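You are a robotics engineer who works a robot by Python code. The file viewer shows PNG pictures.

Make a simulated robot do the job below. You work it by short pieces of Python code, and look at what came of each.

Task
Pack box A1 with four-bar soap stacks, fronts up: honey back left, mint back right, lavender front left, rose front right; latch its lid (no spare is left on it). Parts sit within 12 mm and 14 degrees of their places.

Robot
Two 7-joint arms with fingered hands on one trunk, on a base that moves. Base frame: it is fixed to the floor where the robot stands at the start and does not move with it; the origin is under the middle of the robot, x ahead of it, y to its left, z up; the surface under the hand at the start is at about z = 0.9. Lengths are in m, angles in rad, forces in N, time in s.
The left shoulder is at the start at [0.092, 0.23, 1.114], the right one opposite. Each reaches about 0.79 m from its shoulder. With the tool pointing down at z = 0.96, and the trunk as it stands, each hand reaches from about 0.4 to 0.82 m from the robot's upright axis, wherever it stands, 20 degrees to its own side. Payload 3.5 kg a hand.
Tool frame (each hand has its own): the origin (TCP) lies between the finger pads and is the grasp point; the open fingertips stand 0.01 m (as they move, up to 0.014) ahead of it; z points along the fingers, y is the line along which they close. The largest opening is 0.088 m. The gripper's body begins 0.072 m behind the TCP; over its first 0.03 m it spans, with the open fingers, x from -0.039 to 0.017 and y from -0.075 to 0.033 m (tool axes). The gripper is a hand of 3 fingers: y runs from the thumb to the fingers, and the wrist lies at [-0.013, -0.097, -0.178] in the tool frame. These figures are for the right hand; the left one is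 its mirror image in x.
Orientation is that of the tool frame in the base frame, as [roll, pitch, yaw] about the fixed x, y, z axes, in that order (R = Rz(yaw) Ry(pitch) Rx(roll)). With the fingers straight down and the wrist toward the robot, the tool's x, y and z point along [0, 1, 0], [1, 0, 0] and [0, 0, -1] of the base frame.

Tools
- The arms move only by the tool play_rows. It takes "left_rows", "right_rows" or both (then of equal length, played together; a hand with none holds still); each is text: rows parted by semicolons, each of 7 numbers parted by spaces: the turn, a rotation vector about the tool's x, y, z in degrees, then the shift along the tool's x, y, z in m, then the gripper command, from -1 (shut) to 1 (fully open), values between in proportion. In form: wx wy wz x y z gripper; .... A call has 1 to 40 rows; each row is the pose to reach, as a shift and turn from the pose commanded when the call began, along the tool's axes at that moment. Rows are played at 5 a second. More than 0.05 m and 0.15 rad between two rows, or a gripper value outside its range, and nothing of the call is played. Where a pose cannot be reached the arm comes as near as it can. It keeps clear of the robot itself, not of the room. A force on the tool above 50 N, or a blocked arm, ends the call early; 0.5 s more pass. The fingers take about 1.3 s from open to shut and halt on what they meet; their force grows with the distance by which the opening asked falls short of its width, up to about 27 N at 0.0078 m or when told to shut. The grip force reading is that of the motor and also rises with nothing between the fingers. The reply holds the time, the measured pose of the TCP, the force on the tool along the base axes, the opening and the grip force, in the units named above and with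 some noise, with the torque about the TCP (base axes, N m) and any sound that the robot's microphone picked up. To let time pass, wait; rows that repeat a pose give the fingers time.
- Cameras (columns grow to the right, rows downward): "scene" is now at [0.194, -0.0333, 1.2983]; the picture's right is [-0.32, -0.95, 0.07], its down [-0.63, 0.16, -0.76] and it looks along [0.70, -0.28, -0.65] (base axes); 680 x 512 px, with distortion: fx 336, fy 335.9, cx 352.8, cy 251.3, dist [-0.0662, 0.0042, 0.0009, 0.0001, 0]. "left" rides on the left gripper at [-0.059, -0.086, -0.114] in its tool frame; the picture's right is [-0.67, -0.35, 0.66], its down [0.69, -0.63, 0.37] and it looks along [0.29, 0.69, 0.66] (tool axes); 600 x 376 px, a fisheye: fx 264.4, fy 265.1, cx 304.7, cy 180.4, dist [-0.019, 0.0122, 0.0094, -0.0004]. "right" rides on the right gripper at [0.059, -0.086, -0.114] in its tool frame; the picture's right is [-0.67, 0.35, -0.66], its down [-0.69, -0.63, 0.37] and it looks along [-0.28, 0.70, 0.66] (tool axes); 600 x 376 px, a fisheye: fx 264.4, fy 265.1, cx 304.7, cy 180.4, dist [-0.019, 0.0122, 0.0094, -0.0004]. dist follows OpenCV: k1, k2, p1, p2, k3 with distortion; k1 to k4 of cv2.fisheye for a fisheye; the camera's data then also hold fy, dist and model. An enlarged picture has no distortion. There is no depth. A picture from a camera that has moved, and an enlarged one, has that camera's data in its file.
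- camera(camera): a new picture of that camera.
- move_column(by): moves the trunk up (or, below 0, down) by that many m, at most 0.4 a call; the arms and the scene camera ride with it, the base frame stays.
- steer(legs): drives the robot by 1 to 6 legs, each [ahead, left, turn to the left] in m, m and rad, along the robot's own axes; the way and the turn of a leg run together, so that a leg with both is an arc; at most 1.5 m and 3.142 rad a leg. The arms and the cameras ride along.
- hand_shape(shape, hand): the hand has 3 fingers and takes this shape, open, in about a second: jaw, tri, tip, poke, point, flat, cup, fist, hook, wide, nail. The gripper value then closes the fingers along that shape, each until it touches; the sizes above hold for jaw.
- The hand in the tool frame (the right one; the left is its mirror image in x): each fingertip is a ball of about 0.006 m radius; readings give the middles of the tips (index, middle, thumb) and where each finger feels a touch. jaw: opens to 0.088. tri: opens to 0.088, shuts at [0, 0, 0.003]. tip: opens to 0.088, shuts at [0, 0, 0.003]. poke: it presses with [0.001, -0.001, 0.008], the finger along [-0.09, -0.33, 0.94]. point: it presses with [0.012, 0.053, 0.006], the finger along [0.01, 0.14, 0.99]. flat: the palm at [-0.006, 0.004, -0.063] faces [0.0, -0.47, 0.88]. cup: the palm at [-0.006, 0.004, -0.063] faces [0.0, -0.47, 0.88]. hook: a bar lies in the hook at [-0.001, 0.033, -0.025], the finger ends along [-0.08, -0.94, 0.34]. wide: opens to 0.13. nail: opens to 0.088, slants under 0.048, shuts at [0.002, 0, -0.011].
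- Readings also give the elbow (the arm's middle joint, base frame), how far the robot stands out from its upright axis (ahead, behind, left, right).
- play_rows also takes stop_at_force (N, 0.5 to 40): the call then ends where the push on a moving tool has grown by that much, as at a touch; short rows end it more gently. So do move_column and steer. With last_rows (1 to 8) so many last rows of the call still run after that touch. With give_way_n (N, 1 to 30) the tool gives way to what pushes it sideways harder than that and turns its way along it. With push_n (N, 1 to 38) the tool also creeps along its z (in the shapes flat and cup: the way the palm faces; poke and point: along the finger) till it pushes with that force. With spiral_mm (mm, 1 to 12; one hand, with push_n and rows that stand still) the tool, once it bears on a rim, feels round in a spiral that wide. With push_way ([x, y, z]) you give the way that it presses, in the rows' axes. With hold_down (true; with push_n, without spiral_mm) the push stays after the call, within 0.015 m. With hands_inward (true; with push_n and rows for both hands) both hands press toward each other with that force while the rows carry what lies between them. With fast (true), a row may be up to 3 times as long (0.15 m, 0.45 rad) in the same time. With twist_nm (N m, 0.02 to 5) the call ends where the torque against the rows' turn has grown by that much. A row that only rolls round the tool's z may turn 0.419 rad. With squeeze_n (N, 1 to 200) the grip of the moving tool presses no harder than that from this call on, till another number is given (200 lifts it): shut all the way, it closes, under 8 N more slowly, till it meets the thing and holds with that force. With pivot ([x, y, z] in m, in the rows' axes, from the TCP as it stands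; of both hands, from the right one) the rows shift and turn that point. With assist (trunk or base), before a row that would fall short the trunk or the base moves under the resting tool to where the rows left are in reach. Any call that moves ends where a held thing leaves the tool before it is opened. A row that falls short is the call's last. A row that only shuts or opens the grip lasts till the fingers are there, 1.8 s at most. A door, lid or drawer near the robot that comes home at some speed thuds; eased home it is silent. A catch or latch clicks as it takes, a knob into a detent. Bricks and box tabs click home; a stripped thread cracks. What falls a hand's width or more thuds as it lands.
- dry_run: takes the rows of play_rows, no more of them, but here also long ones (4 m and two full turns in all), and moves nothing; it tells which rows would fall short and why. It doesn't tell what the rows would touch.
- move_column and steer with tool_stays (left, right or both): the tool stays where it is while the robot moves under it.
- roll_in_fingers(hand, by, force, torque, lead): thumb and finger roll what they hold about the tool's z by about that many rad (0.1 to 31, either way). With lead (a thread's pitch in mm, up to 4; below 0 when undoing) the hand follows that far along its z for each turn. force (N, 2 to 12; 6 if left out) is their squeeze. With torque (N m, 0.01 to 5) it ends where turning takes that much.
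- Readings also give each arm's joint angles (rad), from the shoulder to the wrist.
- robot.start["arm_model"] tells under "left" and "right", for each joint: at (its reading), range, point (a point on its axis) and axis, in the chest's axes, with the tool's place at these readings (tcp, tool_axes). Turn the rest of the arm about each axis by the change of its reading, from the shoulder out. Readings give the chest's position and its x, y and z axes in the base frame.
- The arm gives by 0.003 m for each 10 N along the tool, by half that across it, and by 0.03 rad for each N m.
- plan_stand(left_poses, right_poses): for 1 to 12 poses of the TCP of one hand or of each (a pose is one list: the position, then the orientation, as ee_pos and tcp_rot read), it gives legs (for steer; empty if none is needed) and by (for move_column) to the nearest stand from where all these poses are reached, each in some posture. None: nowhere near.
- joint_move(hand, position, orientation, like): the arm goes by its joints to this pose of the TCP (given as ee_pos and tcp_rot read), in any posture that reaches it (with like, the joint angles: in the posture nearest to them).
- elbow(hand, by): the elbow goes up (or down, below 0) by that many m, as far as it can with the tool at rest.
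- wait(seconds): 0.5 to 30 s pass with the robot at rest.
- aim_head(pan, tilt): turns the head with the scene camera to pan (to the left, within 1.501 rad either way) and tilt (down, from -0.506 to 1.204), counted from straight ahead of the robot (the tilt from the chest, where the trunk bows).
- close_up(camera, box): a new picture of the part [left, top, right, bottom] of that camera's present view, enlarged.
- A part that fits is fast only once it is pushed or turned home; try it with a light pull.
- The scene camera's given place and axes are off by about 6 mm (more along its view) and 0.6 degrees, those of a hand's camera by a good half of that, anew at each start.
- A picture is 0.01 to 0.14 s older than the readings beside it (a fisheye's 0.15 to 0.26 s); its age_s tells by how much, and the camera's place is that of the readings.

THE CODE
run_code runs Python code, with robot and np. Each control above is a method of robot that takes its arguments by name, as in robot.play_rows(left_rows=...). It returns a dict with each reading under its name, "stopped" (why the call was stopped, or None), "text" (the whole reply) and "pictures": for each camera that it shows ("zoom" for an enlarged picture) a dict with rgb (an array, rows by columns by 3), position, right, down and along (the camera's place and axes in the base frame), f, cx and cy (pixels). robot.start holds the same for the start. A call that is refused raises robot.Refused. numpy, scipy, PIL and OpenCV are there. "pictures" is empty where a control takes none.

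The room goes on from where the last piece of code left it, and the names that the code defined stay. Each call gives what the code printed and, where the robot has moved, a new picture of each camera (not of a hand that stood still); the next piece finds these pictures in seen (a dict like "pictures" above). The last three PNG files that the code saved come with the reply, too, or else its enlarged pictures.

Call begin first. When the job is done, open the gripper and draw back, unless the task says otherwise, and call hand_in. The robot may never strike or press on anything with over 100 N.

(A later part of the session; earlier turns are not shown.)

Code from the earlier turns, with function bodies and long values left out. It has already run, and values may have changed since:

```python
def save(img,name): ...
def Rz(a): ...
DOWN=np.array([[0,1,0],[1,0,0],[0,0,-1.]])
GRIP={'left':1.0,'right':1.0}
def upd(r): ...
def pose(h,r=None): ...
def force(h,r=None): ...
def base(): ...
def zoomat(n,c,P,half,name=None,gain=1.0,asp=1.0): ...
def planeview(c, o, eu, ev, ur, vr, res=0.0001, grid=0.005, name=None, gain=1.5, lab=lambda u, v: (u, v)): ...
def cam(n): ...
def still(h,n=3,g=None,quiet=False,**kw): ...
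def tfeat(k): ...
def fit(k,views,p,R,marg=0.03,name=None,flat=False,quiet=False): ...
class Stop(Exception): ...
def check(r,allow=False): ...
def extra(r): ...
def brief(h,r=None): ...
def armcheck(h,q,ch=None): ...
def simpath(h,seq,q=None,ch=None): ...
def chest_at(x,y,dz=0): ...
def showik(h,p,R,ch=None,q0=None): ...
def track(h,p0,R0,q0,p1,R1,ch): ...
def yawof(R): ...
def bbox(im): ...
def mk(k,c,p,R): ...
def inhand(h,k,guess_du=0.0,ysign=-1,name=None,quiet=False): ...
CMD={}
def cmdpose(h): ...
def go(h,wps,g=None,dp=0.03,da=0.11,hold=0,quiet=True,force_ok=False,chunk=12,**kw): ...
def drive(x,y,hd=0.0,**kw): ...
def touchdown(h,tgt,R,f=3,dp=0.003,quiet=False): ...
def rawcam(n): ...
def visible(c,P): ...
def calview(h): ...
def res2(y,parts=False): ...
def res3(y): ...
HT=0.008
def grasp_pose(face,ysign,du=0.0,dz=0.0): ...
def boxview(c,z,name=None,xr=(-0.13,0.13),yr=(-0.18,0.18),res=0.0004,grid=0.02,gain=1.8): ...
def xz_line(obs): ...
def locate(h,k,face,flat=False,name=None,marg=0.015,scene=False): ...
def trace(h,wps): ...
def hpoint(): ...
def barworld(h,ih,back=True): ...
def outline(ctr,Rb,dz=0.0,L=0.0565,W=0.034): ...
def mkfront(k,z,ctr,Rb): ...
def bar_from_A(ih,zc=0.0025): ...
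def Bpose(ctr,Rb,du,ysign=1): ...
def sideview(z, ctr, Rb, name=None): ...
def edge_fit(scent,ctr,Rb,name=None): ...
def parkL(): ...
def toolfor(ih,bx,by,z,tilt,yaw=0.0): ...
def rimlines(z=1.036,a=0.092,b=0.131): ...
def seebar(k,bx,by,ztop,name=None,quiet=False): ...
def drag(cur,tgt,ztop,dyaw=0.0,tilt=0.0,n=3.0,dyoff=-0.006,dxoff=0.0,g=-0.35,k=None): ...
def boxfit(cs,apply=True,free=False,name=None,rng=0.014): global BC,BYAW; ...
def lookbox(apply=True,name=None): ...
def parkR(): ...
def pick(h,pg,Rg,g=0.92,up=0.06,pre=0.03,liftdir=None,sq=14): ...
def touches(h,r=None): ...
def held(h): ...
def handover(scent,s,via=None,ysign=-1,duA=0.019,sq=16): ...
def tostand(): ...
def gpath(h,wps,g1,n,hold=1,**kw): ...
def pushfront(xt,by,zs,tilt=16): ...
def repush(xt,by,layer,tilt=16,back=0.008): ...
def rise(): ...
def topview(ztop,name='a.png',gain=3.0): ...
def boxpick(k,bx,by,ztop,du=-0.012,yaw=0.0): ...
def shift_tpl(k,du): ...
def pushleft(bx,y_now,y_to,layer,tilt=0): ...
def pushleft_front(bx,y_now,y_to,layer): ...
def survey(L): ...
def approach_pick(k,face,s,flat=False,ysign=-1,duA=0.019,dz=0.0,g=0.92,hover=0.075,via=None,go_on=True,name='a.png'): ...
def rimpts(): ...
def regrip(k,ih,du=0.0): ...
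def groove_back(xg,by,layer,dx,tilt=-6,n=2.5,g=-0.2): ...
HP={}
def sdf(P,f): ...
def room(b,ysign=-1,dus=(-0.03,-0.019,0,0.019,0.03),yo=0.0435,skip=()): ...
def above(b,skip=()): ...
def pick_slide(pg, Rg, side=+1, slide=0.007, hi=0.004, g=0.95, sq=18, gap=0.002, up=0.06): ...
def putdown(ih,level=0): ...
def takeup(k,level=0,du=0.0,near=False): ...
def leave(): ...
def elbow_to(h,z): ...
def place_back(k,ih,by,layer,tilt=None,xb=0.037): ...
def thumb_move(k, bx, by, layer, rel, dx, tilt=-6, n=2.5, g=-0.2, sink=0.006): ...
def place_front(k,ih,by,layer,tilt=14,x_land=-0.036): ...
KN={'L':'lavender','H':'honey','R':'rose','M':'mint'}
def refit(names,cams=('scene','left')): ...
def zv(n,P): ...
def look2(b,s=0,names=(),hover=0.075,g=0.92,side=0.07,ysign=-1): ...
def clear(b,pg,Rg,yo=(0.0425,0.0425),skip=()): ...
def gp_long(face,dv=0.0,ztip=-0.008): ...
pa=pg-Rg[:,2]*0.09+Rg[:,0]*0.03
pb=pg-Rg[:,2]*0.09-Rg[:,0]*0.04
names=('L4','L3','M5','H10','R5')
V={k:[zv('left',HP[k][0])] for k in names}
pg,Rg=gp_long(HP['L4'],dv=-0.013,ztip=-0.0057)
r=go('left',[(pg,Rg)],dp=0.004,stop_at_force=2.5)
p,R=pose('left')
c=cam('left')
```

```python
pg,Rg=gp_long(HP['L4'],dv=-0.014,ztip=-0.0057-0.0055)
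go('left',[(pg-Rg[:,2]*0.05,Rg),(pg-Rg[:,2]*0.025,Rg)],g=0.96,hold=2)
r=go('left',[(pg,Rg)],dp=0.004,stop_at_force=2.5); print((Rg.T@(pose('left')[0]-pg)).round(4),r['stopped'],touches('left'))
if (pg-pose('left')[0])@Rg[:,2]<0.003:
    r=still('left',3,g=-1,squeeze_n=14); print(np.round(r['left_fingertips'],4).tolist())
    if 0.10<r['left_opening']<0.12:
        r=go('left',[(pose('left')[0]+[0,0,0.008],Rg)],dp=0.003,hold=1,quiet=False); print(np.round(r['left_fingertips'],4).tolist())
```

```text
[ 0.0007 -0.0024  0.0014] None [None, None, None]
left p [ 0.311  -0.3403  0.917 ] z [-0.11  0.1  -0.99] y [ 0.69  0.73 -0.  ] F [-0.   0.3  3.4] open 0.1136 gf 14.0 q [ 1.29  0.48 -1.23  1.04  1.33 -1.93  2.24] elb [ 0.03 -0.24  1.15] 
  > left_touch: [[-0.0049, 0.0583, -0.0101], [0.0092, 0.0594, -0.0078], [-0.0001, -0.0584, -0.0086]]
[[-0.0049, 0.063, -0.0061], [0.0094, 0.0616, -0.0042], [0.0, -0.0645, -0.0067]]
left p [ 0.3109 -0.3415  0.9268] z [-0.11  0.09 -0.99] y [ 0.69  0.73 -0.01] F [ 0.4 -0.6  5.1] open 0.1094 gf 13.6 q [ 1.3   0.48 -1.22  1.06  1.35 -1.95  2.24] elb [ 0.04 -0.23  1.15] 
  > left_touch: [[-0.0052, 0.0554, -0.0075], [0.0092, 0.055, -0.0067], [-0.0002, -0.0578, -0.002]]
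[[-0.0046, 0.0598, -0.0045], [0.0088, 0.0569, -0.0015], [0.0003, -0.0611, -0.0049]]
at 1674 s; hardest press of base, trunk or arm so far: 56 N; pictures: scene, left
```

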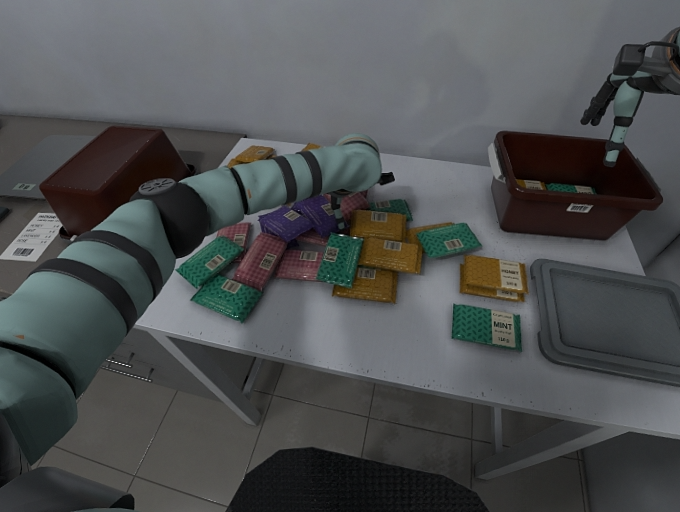

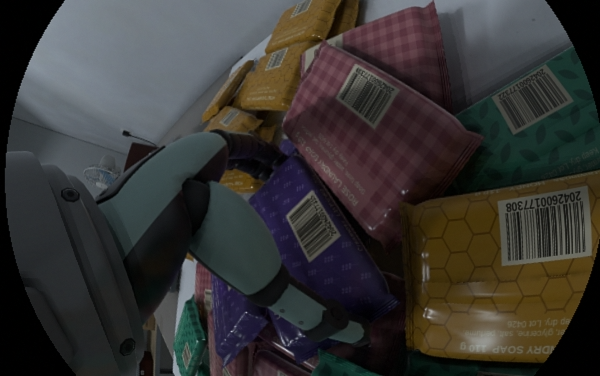

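```python
p,R=pose('left'); go('left',[(p-[0,0,0.003],R)],g=0.96,hold=4); print(touches('left'))
go('left',[(pg-Rg[:,2]*0.05+Rg[:,0]*0.03,Rg)],dp=0.01,hold=2)
for k in ('L4','L3','R5','M5'):
    print(HP[k][0].round(4),end=' '); f=locate('left',KN[k[0]]+'_b',HP[k])
    if f is not None and k=='L4': HP[k]=f
c=cam('left'); z=zoomat('left',c,HP['L4'][0]-HP['L4'][1][:,0]*0.03,110,name='b.png',gain=1.8)
c=cam('scene'); z=zoomat('scene',c,HP['L4'][0]-HP['L4'][1][:,0]*0.05,42,name='c.png',gain=1.8)
```

```text
[None, None, None]
[ 0.304  -0.3329  0.9384] lavender_b face [ 0.3012 -0.334   0.9385] yaw 45.1 n [ 0.113 -0.101  0.988] matches [698] rms mm 0.04
[ 0.2623 -0.266   0.9434] lavender_b face [ 0.2613 -0.2659  0.9427] yaw 54.1 n [0.116 0.179 0.977] matches [148] rms mm 0.06
[ 0.365  -0.3639  0.9416] rose_b face [ 0.3655 -0.3647  0.9404] yaw 47.9 n [-0.216 -0.02   0.976] matches [553] rms mm 0.03
[ 0.1992 -0.3968  0.9397] mint_b face [ 0.1932 -0.4005  0.9385] yaw 178.9 n [-0.028 -0.082  0.996] matches [139] rms mm 0.04
at 1677 s; hardest press of base, trunk or arm so far: 56 N; pictures: scene, left, b.png, c.png
```

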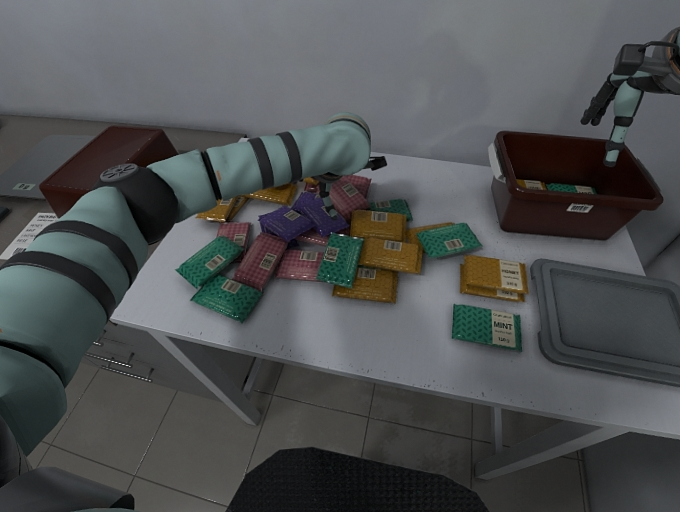

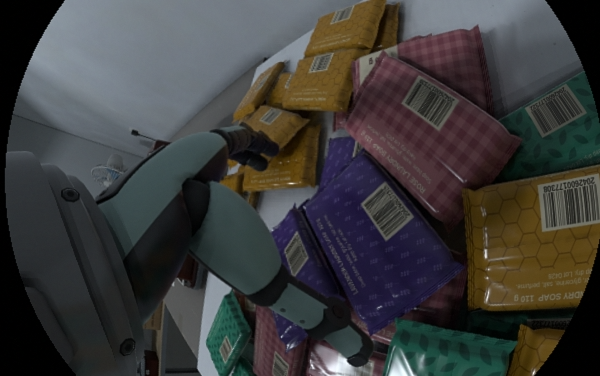

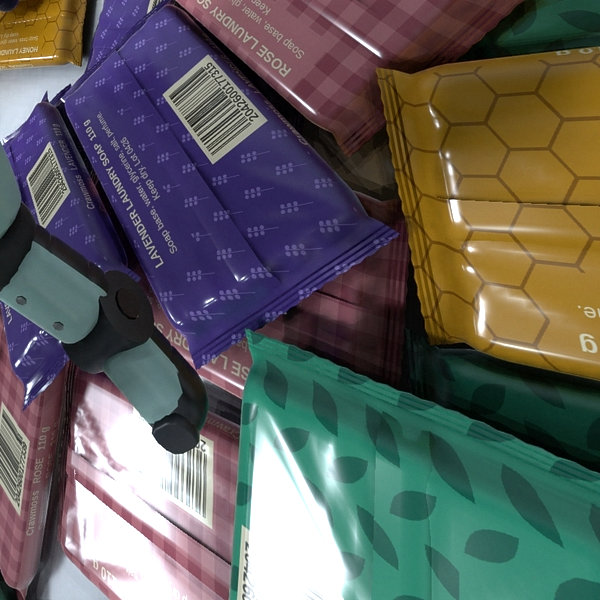

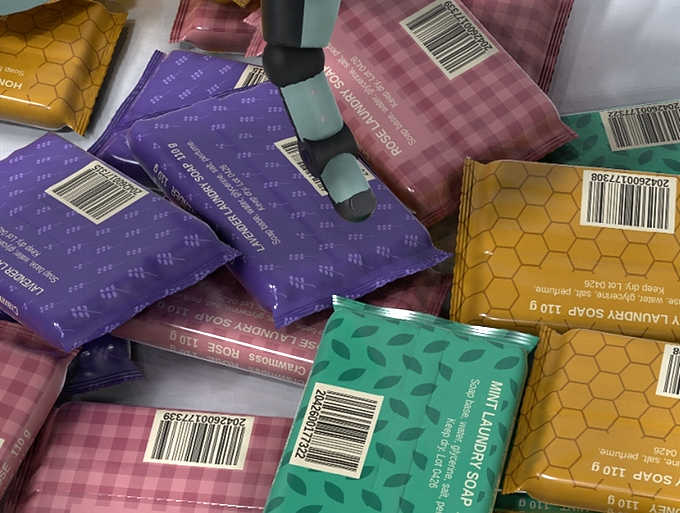

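```python
p,R=pose('left'); go('left',[(p+[0,0,0.08],R)]); r=upd(robot.hand_shape(shape='jaw',hand='left')); GRIP['left']=1.0; CMD.clear()
go('left',[([0.27,-0.30,1.12],Rz(0)@DOWN)]); elbow_to('left',1.24); drive(-0.27,-0.40); upd(robot.aim_head(pan=0.0,tilt=0.8))
HP['M5']=(np.array([0.195,-0.3995,0.9385]),HP['M5'][1])
f=look2('R5',names=('L4','L3','H10')); brief('left')
for du in (0.03,0.035,0.04,0.045):
    pg,Rg=grasp_pose(HP['R5'],-1,du=du); print(du,[(round(a*1000,1),k) for a,k in clear('R5',pg,Rg)])
```

```text
base [-0.2723 -0.3956  0.0103] None [0.635, 0.26, 0.508, 0.504]
R5 rose_b face [ 0.3658 -0.3655  0.9383] yaw 47.8 n [-0.222 -0.004  0.975] matches [536, 190] rms mm 0.23
L4 lavender_b face [ 0.3005 -0.334   0.9376] yaw 44.9 n [ 0.101 -0.11   0.989] matches [597, 576] rms mm 0.19
L3 lavender_b face [ 0.2597 -0.2645  0.9435] yaw 54.0 n [0.115 0.159 0.981] matches [417, 0] rms mm 0.05
H10 honey_b face [ 0.2981 -0.4579  0.9277] yaw 97.6 n [-0.252 -0.076  0.965] matches [235, 595] rms mm 0.21
left p [ 0.3228 -0.3956  1.0086] z [ 0.21  0.01 -0.98] y [ 0.72 -0.67  0.14] F [-0.5 -0.4  0. ] open 0.0847 gf 0.1 q [ 1.17  0.48 -0.89  1.44  1.13 -1.23  0.64] elb [ 0.05 -0.1   1.13] 
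0.03 [(70.4, 'H8'), (57.9, 'H8'), (-8.8, 'L4')]
0.035 [(66.1, 'H8'), (53.6, 'H8'), (-4.1, 'L4')]
0.04 [(61.8, 'H8'), (49.4, 'H8'), (0.7, 'L4')]
0.045 [(57.5, 'H8'), (45.3, 'H8'), (5.6, 'L4')]
at 1689 s; hardest press of base, trunk or arm so far: 56 N; pictures: scene, right, left, a.png, b.png, c.png
```

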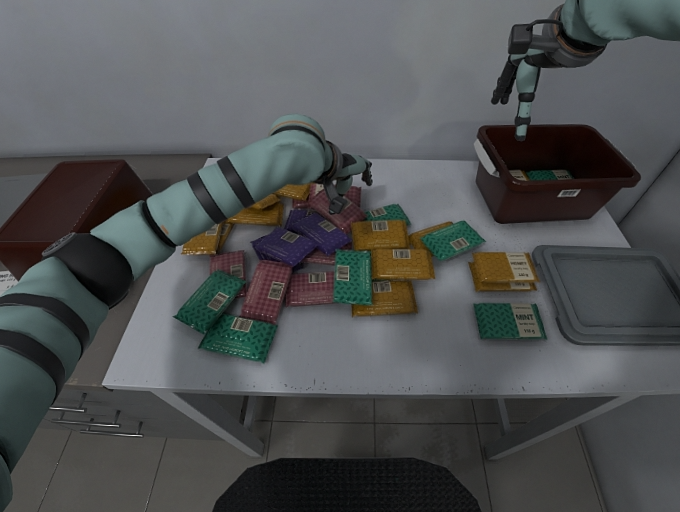

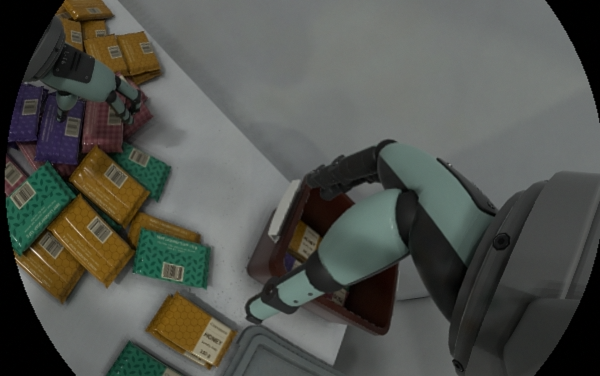

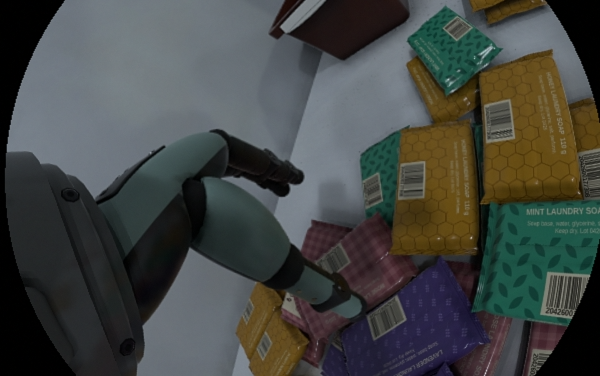

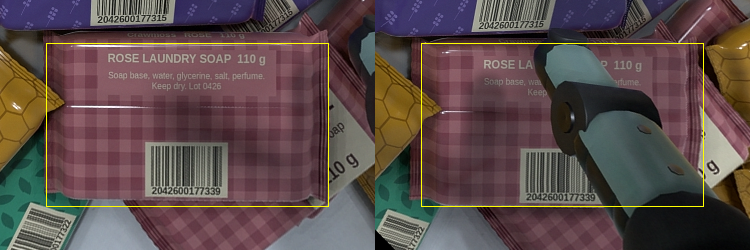

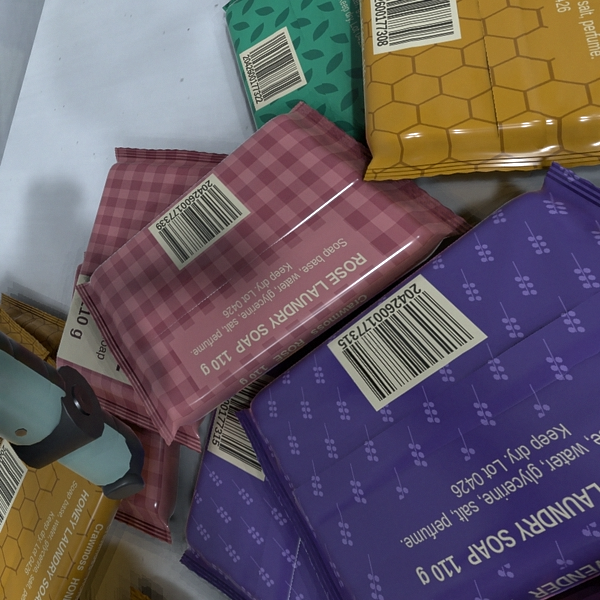

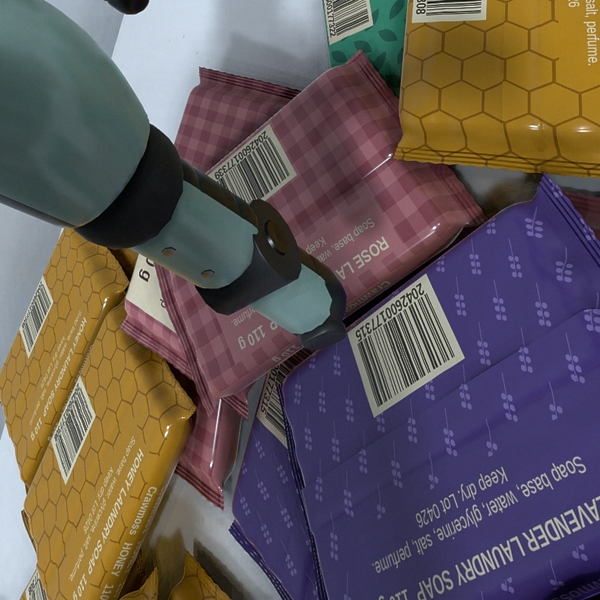

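```python
pg,Rg=grasp_pose(HP['R5'],-1,du=0.042,dz=0.0005)
pick_slide(pg,Rg,side=-1,slide=0.002,hi=0.003,g=0.9,gap=0.0025,up=0.002,sq=14)
p,R=pose('left'); r=go('left',[(p+Rg[:,1]*0.022+Rg[:,0]*0.003+[0,0,0.001],Rg)],dp=0.003,stop_at_force=4); print(touches('left'),force('left'),r['stopped'])
p,R=pose('left'); go('left',[(p-[0,0,0.001],Rg)],g=0.9,hold=4); go('left',[(p-Rg[:,2]*0.06,Rg)],dp=0.01,hold=2)
HP['R5']=(HP['R5'][0]+Rg[:,1]*0.02,HP['R5'][1])
for k in ('R5','L4'):
    f=locate('left',KN[k[0]]+'_b',HP[k],marg=0.02)
    if f is not None: HP[k]=f
c=cam('left'); z=zoomat('left',c,HP['R5'][0],130,name='b.png',gain=1.8)
for du in (0.0,0.01,0.02,0.03):
    pg,Rg=grasp_pose(HP['R5'],-1,du=du); print(du,[(round(a*1000,1),k) for a,k in clear('R5',pg,Rg)])
```

```text
down [ 0.002   0.0064 -0.0032] False [None, None, None]
slid [0.0008 0.0113 0.0003] False [None, None, [-0.0012, -0.0411, -0.0022]]
touch [[-0.0056, 0.0391, 0.0023], [0.0083, 0.0392, 0.0011], [0.0001, -0.0296, 0.0018]]
Traceback (most recent call last):
  File "code137", line 2, in <module>
    pick_slide(pg,Rg,side=-1,slide=0.002,hi=0.003,g=0.9,gap=0.0025,up=0.002,sq=14)
    ~~~~~~~~~~^^^^^^^^^^^^^^^^^^^^^^^^^^^^^^^^^^^^^^^^^^^^^^^^^^^^^^^^^^^^^^^^^^^^
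  File "code99", line 17, in pick_slide
    if not held(h): raise Stop()
                    ^^^^^^^^^^^^
Stop
at 1696 s; hardest press of base, trunk or arm so far: 56 N; pictures: scene, left
```

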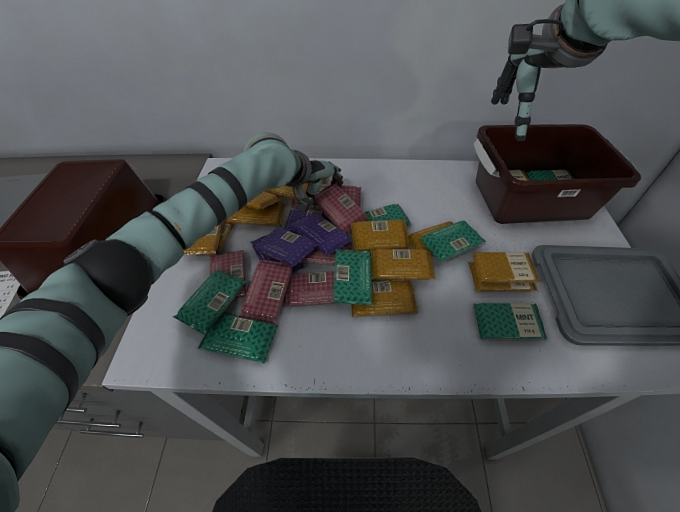

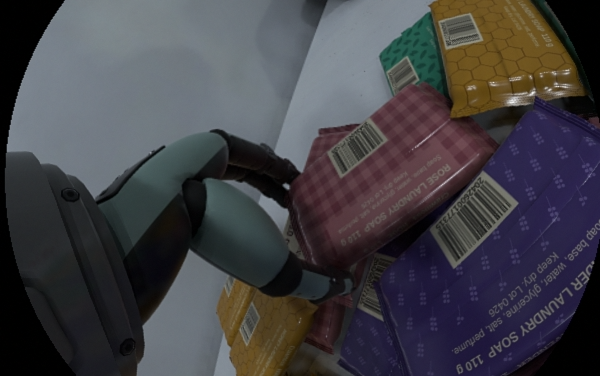

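```python
r=still('left',2); print(np.round(r['left_fingertips'],4).tolist(),held('left')); print((Rg.T@(pose('left')[0]-pg)).round(4))
f=locate('left','rose_b',HP['R5'],marg=0.02,name='a.png'); print(Rg.T@(f[0]-f[1][:,2]*HT-pose('left')[0]))
```

```text
left p [ 0.3996 -0.3371  0.9408] z [ 0.22  0.   -0.97] y [ 0.72 -0.68  0.16] F [-0.2  0.1  0.6] open 0.0603 gf 14.4 q [ 1.15  0.41 -0.85  0.96  1.22 -0.88  0.08] elb [ 0.05 -0.12  1.11] 
  > left_touch: [[-0.0044, 0.039, 0.0015], [0.0086, 0.0388, 0.0017], [-0.0011, -0.03, 0.0019]]
[[-0.0048, 0.0422, 0.0024], [0.0086, 0.0373, 0.0032], [0.0003, -0.0339, 0.003]] True
[0.0016 0.0053 0.0007]
rose_b face [ 0.3676 -0.3715  0.9414] yaw 41.7 n [-0.25  -0.045  0.967] matches [531] rms mm 0.03
[-0.0459  0.0006  0.0002]
at 1697 s; hardest press of base, trunk or arm so far: 56 N; pictures: scene, a.png
```

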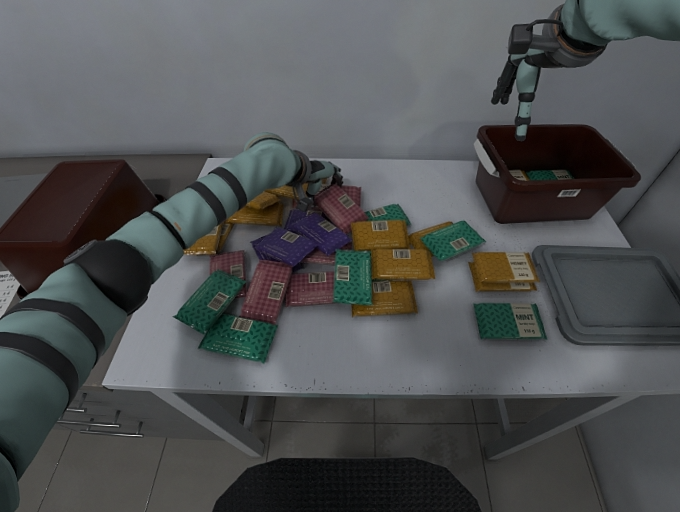

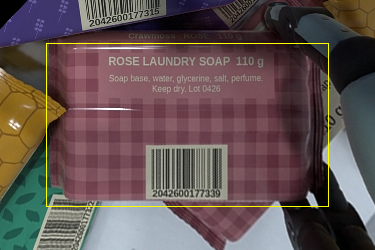

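```python
p,R=pose('left'); r=go('left',[(p+Rg[:,1]*0.016-Rg[:,0]*0.0+[0,0,0.0],Rg)],dp=0.003,stop_at_force=4); print(touches('left'),force('left'),r['stopped'])
p,R=pose('left'); go('left',[(p-[0,0,0.001],Rg)],g=0.9,hold=4); go('left',[(p-Rg[:,2]*0.06,Rg)],dp=0.01,hold=2)
HP['R5']=(f[0]+Rg[:,1]*0.012,f[1])
for k in ('R5','L4'):
    f=locate('left',KN[k[0]]+'_b',HP[k],marg=0.02)
    if f is not None: HP[k]=f
c=cam('left'); z=zoomat('left',c,HP['R5'][0],130,name='b.png',gain=1.8)
for du in (0.0,0.01,0.02,0.03):
    pg,Rg=grasp_pose(HP['R5'],-1,du=du); print(du,[(round(a*1000,1),k) for a,k in clear('R5',pg,Rg)])
```

```text
[[-0.005, 0.0379, 0.0026], [0.0064, 0.0391, -0.0003], [0.0, -0.0314, 0.0036]] [-0.6083  0.0017  0.    ] None
rose_b face [ 0.3794 -0.3816  0.9428] yaw 41.6 n [-0.25  -0.028  0.968] matches [521] rms mm 0.03
lavender_b face [ 0.301  -0.3354  0.9406] yaw 45.0 n [ 0.106 -0.114  0.988] matches [314] rms mm 0.06
0.0 [(69.8, 'H10'), (81.8, 'H10'), (5.9, 'L4')]
0.01 [(78.1, 'H10'), (90.1, 'H10'), (7.2, 'L4')]
0.02 [(86.4, 'H10'), (84.1, 'H8'), (8.2, 'L4')]
0.03 [(87.7, 'H8'), (76.2, 'H8'), (9.6, 'L4')]
at 1702 s; hardest press of base, trunk or arm so far: 56 N; pictures: scene, left, b.png
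```

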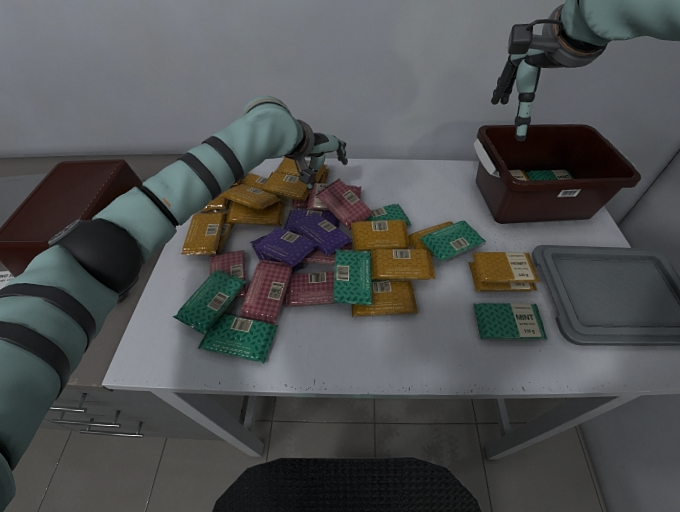

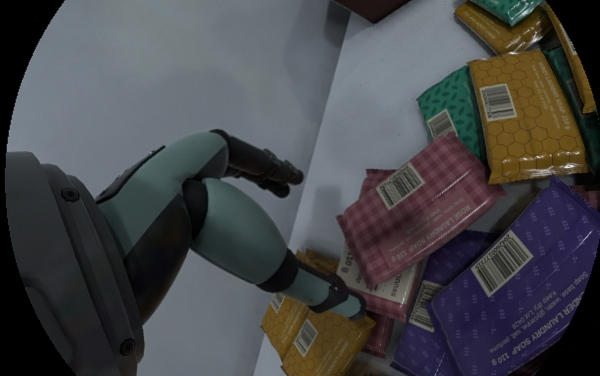

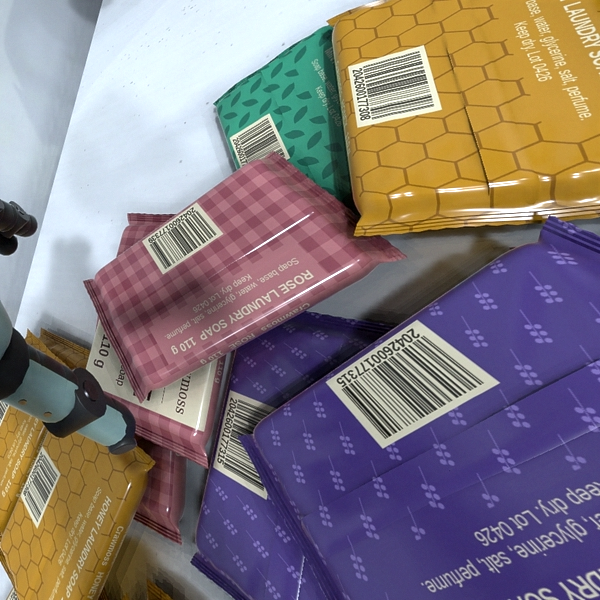

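```python
pg,Rg=grasp_pose(HP['R5'],-1,du=-0.016,dz=0.0)
pick_slide(pg,Rg,side=-1,slide=0.0,hi=0.002,g=0.88,gap=0.003,up=0.001,sq=18)
p,R=pose('left'); go('left',[(p+Rg[:,0]*0.012+Rg[:,1]*0.004+[0,0,0.003],Rg)],dp=0.004); print(touches('left'),force('left'))
p,R=pose('left'); go('left',[(p+[0,0,0.06],Rg)],dp=0.008,hold=1); print(held('left'),touches('left'))
IHB=handover('rose',-1,duA=0.016,sq=18); HP.pop('R5')
```

```text
down [ 0.0007  0.0046 -0.0021] False [None, None, None]
slid [-0.0004  0.0069  0.0003] False [None, None, [0.0004, -0.0419, 0.0004]]
touch [[-0.0048, 0.038, 0.002], [0.0092, 0.0376, 0.0038], [-0.0002, -0.0299, 0.0029]]
[[-0.0044, 0.0374, 0.0016], [0.0093, 0.0374, 0.003], [0.0003, -0.0307, 0.0033]] [-0.0323  0.1974 -1.1   ]
True [[-0.0046, 0.0383, 0.0021], [0.0089, 0.0366, 0.0039], [-0.0005, -0.0306, 0.0025]]
in hand: centre [0.0179 0.0045 0.0028] rot err deg [ 1.  -5.2 -0.7]
edge fit [ 0.001  -0.0267] 60
B err [ 0.0001 -0.0005 -0.0004] duB -0.0181
in hand: centre [0.0201 0.0028 0.0052] rot err deg [1.6 4.6 1.8]
touch [[0.0054, 0.0389, 0.004], [-0.0087, 0.0381, 0.0046], [0.0004, -0.0303, 0.0032]]
left p [ 0.2264 -0.1246  1.1999] z [ 0.  0. -1.] y [ 0.94 -0.34  0.  ] F [-0.4  0.1 -0.1] open 0.0819 gf 0.0 q [ 1.11  1.21 -0.4   1.85  1.98 -1.89  1.03] elb [-0.04  0.08  1.23] STOP stopped in row 5 (right hand): the held thing left the tool; the commanded pose is now the
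right p [ 0.2338 -0.4417  1.236 ] z [-0.15  0.91 -0.39] y [ 0.81 -0.11 -0.57] F [ 0.8  1.3 -0.5] open 0.0295 gf 0.1 q [ 1.89  1.22 -1.54  1.82  2.28 -0.78  1.91] elb [-0.02 -0.82  1.36] STOP stopped in row 5 (right hand): the held thing left the tool; the commanded pose is now the
  > heard: thud
Traceback (most recent call last):
  File "code140", line 5, in <module>
    IHB=handover('rose',-1,duA=0.016,sq=18); HP.pop('R5')
  File "code81", line 38, in handover
    parkL(); b=base(); go('right',[([b[0]+0.55,b[1]-0.17,1.20],Rz(BYAW)@DOWN)])
                       ~~^^^^^^^^^^^^^^^^^^^^^^^^^^^^^^^^^^^^^^^^^^^^^^^^^^^^^^
  File "code45", line 23, in go
    r=upd(robot.play_rows(**rows,**kw)); CMD.pop(h,None); check(r,allow='stop_at_force' in kw)
                                                          ~~~~~^^^^^^^^^^^^^^^^^^^^^^^^^^^^^^^
  File "code38", line 8, in check
    extra(r); raise Stop()
              ^^^^^^^^^^^^
Stop
at 1748 s; hardest press of base, trunk or arm so far: 56 N; pictures: scene, right, left, e.png
```

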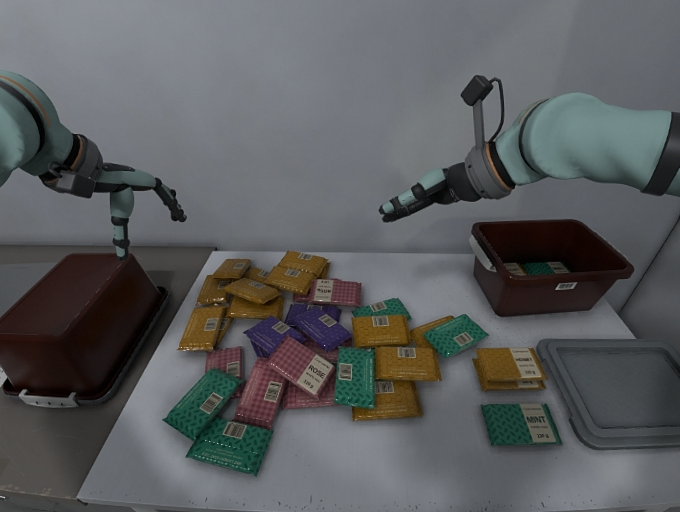

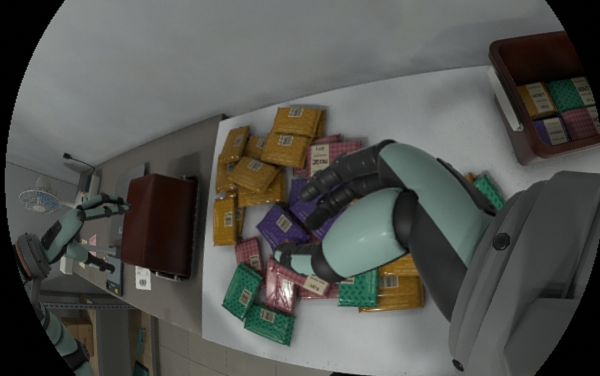

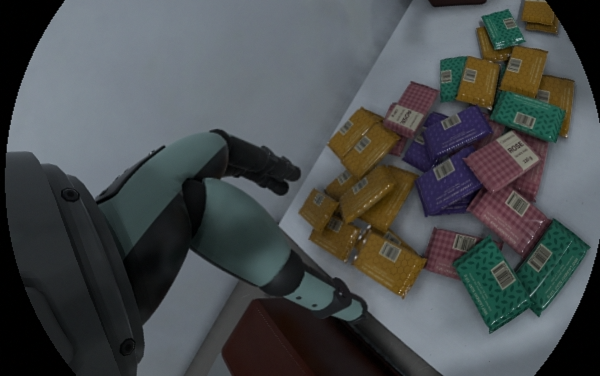

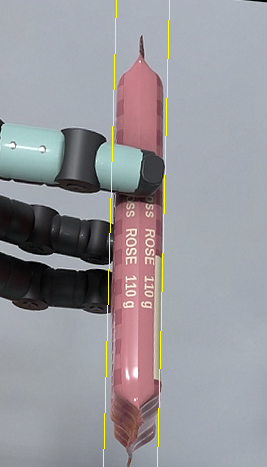

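```python
CMD.clear(); still('right',3,g=1.0,quiet=True); b=base(); go('right',[([b[0]+0.55,b[1]-0.17,1.20],DOWN)]); upd(robot.aim_head(pan=0.0,tilt=0.8))
go('left',[([0.20,-0.21,1.09],Rz(-10)@DOWN)],g=1.0,hold=2)
old={k:v for k,v in HP.items()}
refit([k for k in HP if k not in ('M3','H5')])
print({k:(np.round((HP[k][0]-old[k][0])*1000).tolist(),round(yawof(HP[k][1])-yawof(old[k][1]))) for k in HP})
c=cam('scene'); z=zoomat('scene',c,np.array([0.24,-0.3,0.93]),125,name='a.png',asp=1.3,gain=1.3)
I=planeview(z,np.array([0,0,0.945]),np.array([0,-1.,0]),np.array([1.,0,0]),(0.12,0.47),(0.08,0.40),res=0.0005,grid=0.02,gain=1.6); I.save('c.png')
```

```text
L3 lavender_b face [ 0.2293 -0.277   0.9791] yaw 49.0 n [0.226 0.049 0.973] matches [59, 98] rms mm 0.51
L4 lavender_b face [ 0.3025 -0.3362  0.9375] yaw 45.0 n [ 0.115 -0.117  0.986] matches [594, 603] rms mm 0.16
R3 rose_b face [ 0.166  -0.2469  0.9274] yaw -10.7 n [-0.167  0.03   0.986] matches [578, 500] rms mm 0.16
R4 rose_b face [ 0.178  -0.3368  0.9173] yaw 95.2 n [ 0.027 -0.02   0.999] matches [127, 121] rms mm 0.32
R5 no match rose_b
M5 mint_b face [ 0.1921 -0.4064  0.9378] yaw 176.7 n [-0.    -0.136  0.991] matches [325, 371] rms mm 0.16
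M6 mint_b face [ 0.1428 -0.1536  0.9354] yaw -26.3 n [0.016 0.005 1.   ] matches [320, 355] rms mm 0.20
M7 mint_b face [ 0.0809 -0.2109  0.919 ] yaw 78.6 n [ 0.014 -0.015  1.   ] matches [304, 296] rms mm 0.25
H8 honey_b face [ 0.4515 -0.2504  0.931 ] yaw 72.6 n [-0.003 -0.002  1.   ] matches [464, 570] rms mm 0.22
H9 honey_b face [ 0.4052 -0.1749  0.9417] yaw 65.2 n [ 0.266 -0.112  0.957] matches [67, 186] rms mm 0.29
H10 honey_b face [ 0.2977 -0.4588  0.9283] yaw 97.8 n [-0.253 -0.098  0.962] matches [644, 597] rms mm 0.15
{'L3': ([0.0, 0.0, 0.0], 0), 'L4': ([2.0, -1.0, -3.0], 0), 'H5': ([0.0, 0.0, 0.0], 0), 'R3': ([-2.0, -1.0, 3.0], 0), 'R4': ([-1.0, 0.0, -0.0], 0), 'R5': ([0.0, 0.0, 0.0], 0), 'M5': ([-3.0, -7.0, -1.0], -1), 'M3': ([0.0, 0.0, 0.0], 0), 'M6': ([-2.0, -1.0, 3.0], 0), 'M7': ([-1.0, -0.0, 2.0], 0), 'H8': ([1.0, -2.0, -3.0], 0), 'H9': ([-2.0, -2.0, -1.0], 0), 'H10': ([-0.0, -1.0, 1.0], 0)}
at 1790 s; hardest press of base, trunk or arm so far: 56 N; pictures: scene, right, left, a.png, c.png
```

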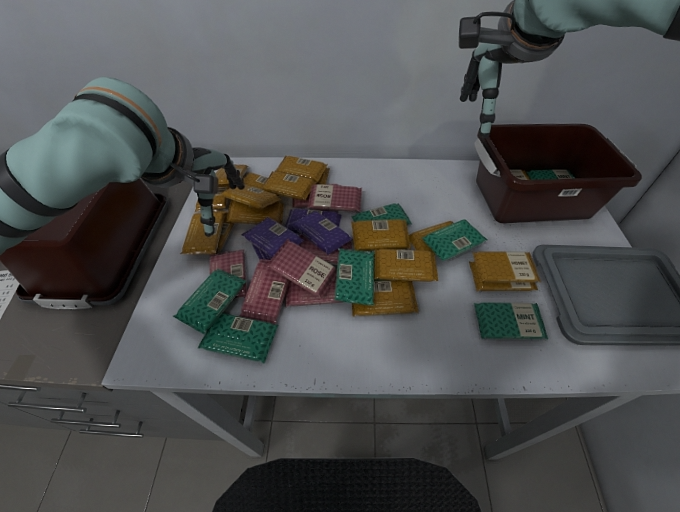

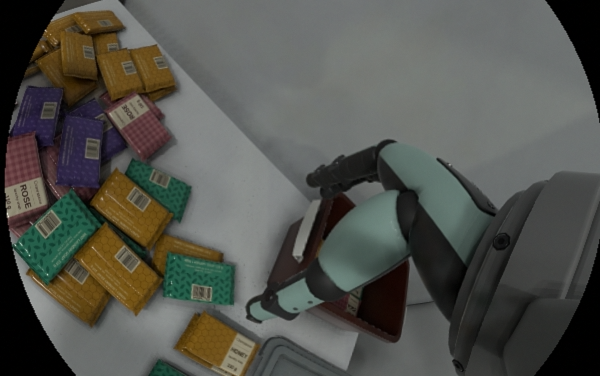

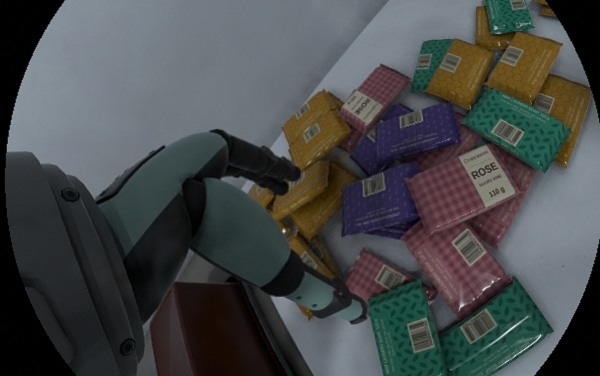

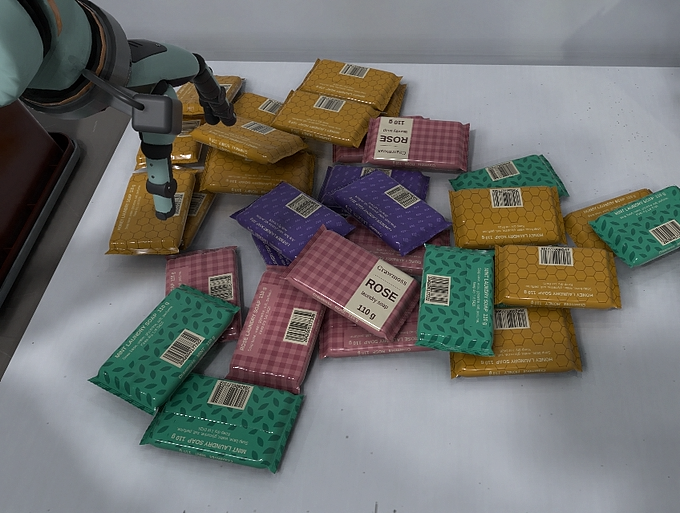

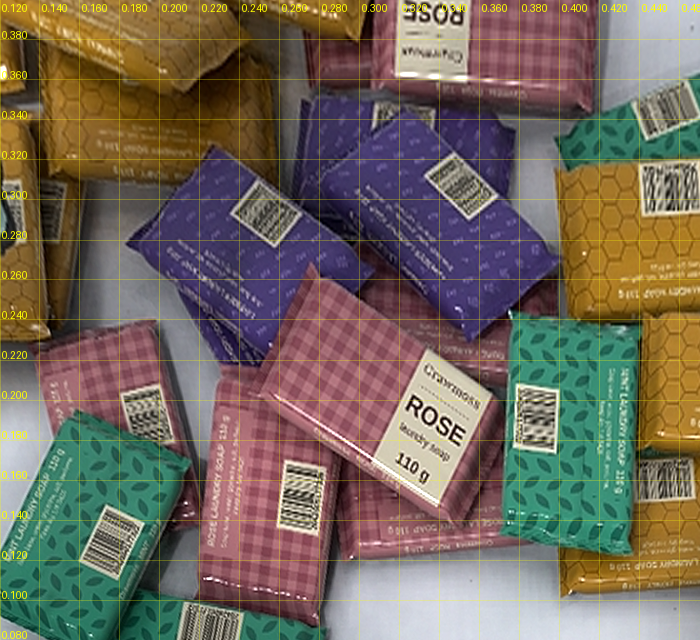

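```python
parkL(); drive(-0.30,-0.28); upd(robot.aim_head(pan=0.0,tilt=0.8))
HP['R5']=(np.array([0.205,-0.31,0.945]),Rz(-122)); HP['L3']=(np.array([0.275,-0.245,0.94]),Rz(50))
TK={'R5':'rose_f'}
def tk(k): return TK.get(k,KN[k[0]]+'_b')
def look2(b,names=(),hover=0.075,g=0.92,ysign=-1,h='left',marg=0.015):
    pg,Rg=grasp_pose(HP[b],ysign); P=HP[b][0]; m=1 if h=='left' else -1
    pa=P-Rg[:,2]*hover+Rg[:,0]*0.035*m; pb=P-Rg[:,2]*hover-Rg[:,0]*0.04*m
    go(h,[([pa[0],pa[1],max(pa[2]+0.05,1.08)],Rg),(pa,Rg)],g=g,hold=2); V={k:[zv(h,HP[k][0])] for k in (b,)+tuple(names)}
    go(h,[(pb,Rg)],hold=2)
    for k in V:
        V[k].append(zv(h,HP[k][0])); print(k,end=' '); f=fit(tk(k),V[k],*HP[k],marg=marg,name='a.png' if k==b else None)
        if f is not None and np.linalg.norm(f[0]-HP[k][0])<marg+0.008: HP[k]=f
    save(np.clip(V[b][0]['rgb']*1.6,0,255),'b.png'); save(np.clip(V[b][1]['rgb']*1.6,0,255),'c.png')
    return HP[b]
def clear(b,pg,Rg,yo=(0.0425,0.0425),skip=(),h='left'):
    o=[]; m=1 if h=='left' else -1
    for nm,loc in (('idx',[-0.005*m,yo[0],0.003]),('mid',[0.0095*m,yo[0],0.003]),('thb',[0,-yo[1],0.003])):
        ts=np.linspace(0,0.04,9); P=np.array([pg+Rg@(np.array(loc)+[0,np.sign(loc[1])*0.1*t,-t]) for t in ts])
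        o.append(min((float((sdf(P,f)-0.006-0.04*ts).min()),k) for k,f in HP.items() if k!=b and k not in skip))
    return [(round(a*1000,1),k) for a,k in o]
for k in ('R5','L3'):
    f=fit(tk(k),[zv('scene',HP[k][0])],*HP[k],marg=0.025)
    if f is not None: HP[k]=f
f=look2('R5',names=('L3','L4'),ysign=1,h='right'); brief('right')
for du in (-0.02,-0.01,0.0,0.01,0.02):
    pg,Rg=grasp_pose(HP['R5'],1,du=du); print(du,clear('R5',pg,Rg,h='right'))
```

```text
base [-0.2966 -0.2776  0.0093] None [0.612, 0.247, 0.555, 0.473]
rose_f face [ 0.2037 -0.313   0.9445] yaw -116.1 n [-0.119 -0.234  0.965] matches [459] rms mm 0.03
lavender_b face [ 0.286  -0.2388  0.9367] yaw 48.1 n [0.051 0.116 0.992] matches [577] rms mm 0.03
R5 rose_f face [ 0.203  -0.3131  0.9433] yaw -116.8 n [-0.096 -0.247  0.964] matches [409, 82] rms mm 0.16
L3 lavender_b face [ 0.2851 -0.2386  0.936 ] yaw 48.1 n [0.043 0.113 0.993] matches [512, 676] rms mm 0.11
L4 lavender_b face [ 0.3045 -0.3372  0.9352] yaw 45.2 n [ 0.105 -0.118  0.987] matches [586, 604] rms mm 0.12
right p [ 0.2138 -0.2956  1.0291] z [ 0.12  0.23 -0.96] y [ 0.9  -0.44  0.01] F [ 0.4 -0.6 -0.5] open 0.0801 gf 0.1 q [ 1.93  0.65 -1.82  1.85  1.47 -1.4   2.74] elb [ 0.04 -0.56  1.33] 
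-0.02 [(2.6, 'L4'), (5.7, 'L4'), (6.9, 'R4')]
-0.01 [(6.2, 'L4'), (2.2, 'L4'), (9.5, 'R4')]
0.0 [(9.6, 'L4'), (4.5, 'L4'), (7.9, 'R3')]
0.01 [(13.1, 'L4'), (8.0, 'L4'), (4.4, 'R3')]
0.02 [(11.3, 'L3'), (11.5, 'L4'), (6.0, 'R3')]
at 1814 s; hardest press of base, trunk or arm so far: 56 N; pictures: scene, right, left, a.png, b.png, c.png
```

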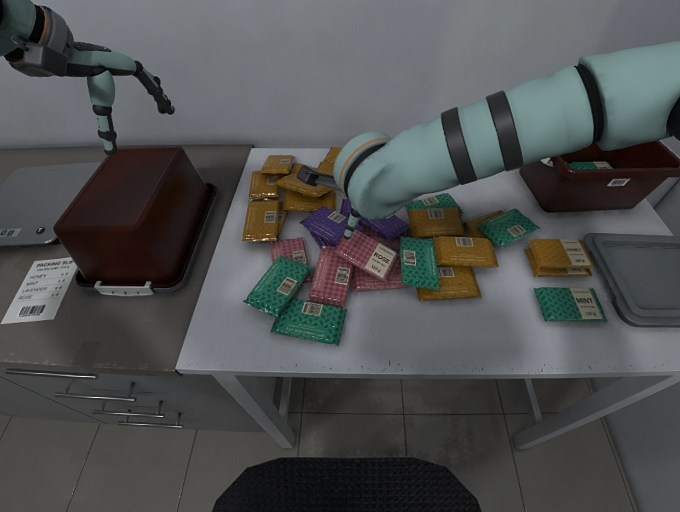

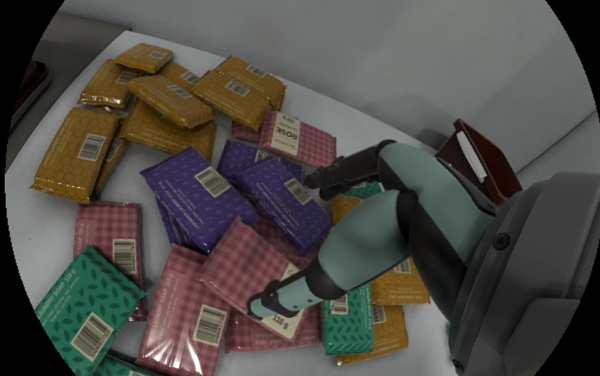

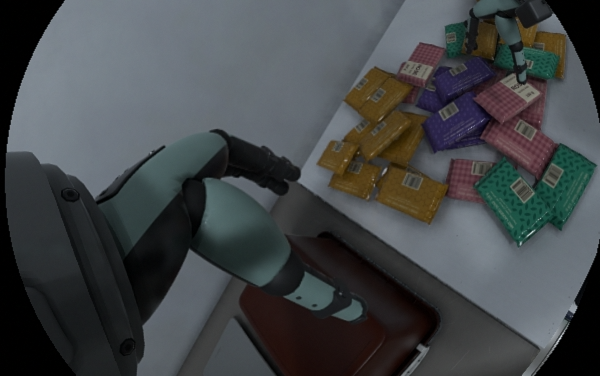

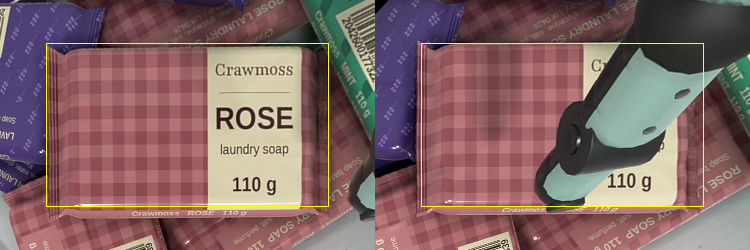

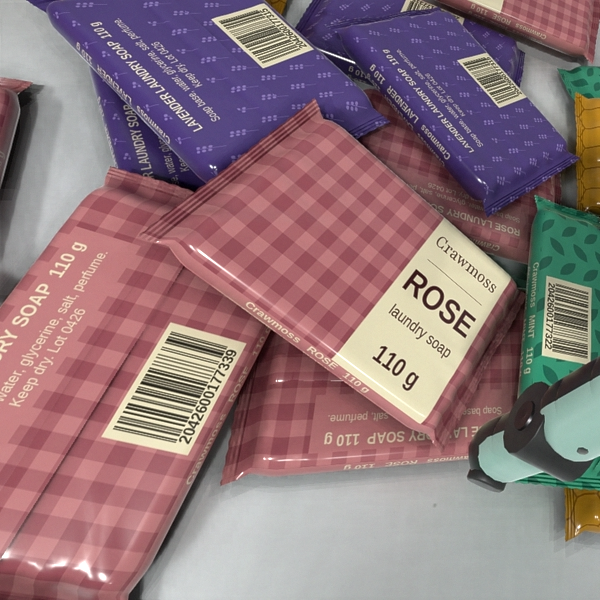

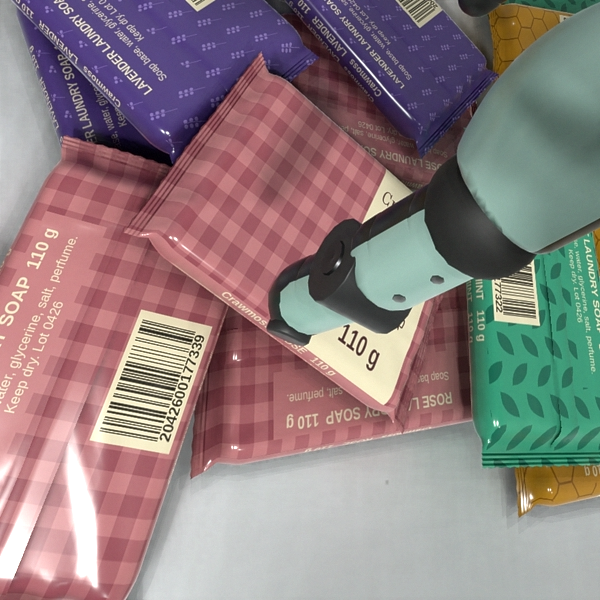

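```python
pg,Rg=grasp_pose(HP['R5'],1,du=0.003)
go('right',[(pg-Rg[:,2]*0.05,Rg),(pg-Rg[:,2]*0.025,Rg)],g=0.92,hold=2)
f=locate('right','rose_f',HP['R5'])
f=((f[0]+HP['R5'][0])/2,f[1]); pg,Rg=grasp_pose(f,1,du=0.003)
pick('right',pg,Rg,g=0.92,sq=18,up=0.03,pre=0.022); IHB=inhand('right','rose_f',guess_du=0.003,ysign=1); print(touches('right'))
```

```text
rose_f face [ 0.2024 -0.3133  0.9446] yaw -116.2 n [-0.114 -0.238  0.964] matches [207] rms mm 0.06
right p [ 0.2024 -0.3101  0.941 ] z [ 0.12  0.24 -0.97] y [ 0.9  -0.44 -0.  ] F [-1.3  0.2  2.9] open 0.0705 gf 17.9 q [ 1.74  0.6  -1.89  1.83  1.24 -1.39  2.86] elb [ 0.05 -0.56  1.27] 
  > right_touch: [[0.0049, 0.0359, 0.0004], [-0.0092, 0.0364, 0.0031], [0.0007, -0.0325, 0.0027]]
lifted: opening 0.0683 [ 0.4  0.5 -0.9]
in hand: centre [-0.0017  0.0005  0.0025] rot err deg [-0.   3.2  0. ]
[[0.0055, 0.0347, 0.001], [-0.0091, 0.0346, 0.0029], [0.0005, -0.0344, 0.0028]]
at 1827 s; hardest press of base, trunk or arm so far: 56 N; pictures: scene, right, 2085_zoom.png, 2094_zoom.png
```

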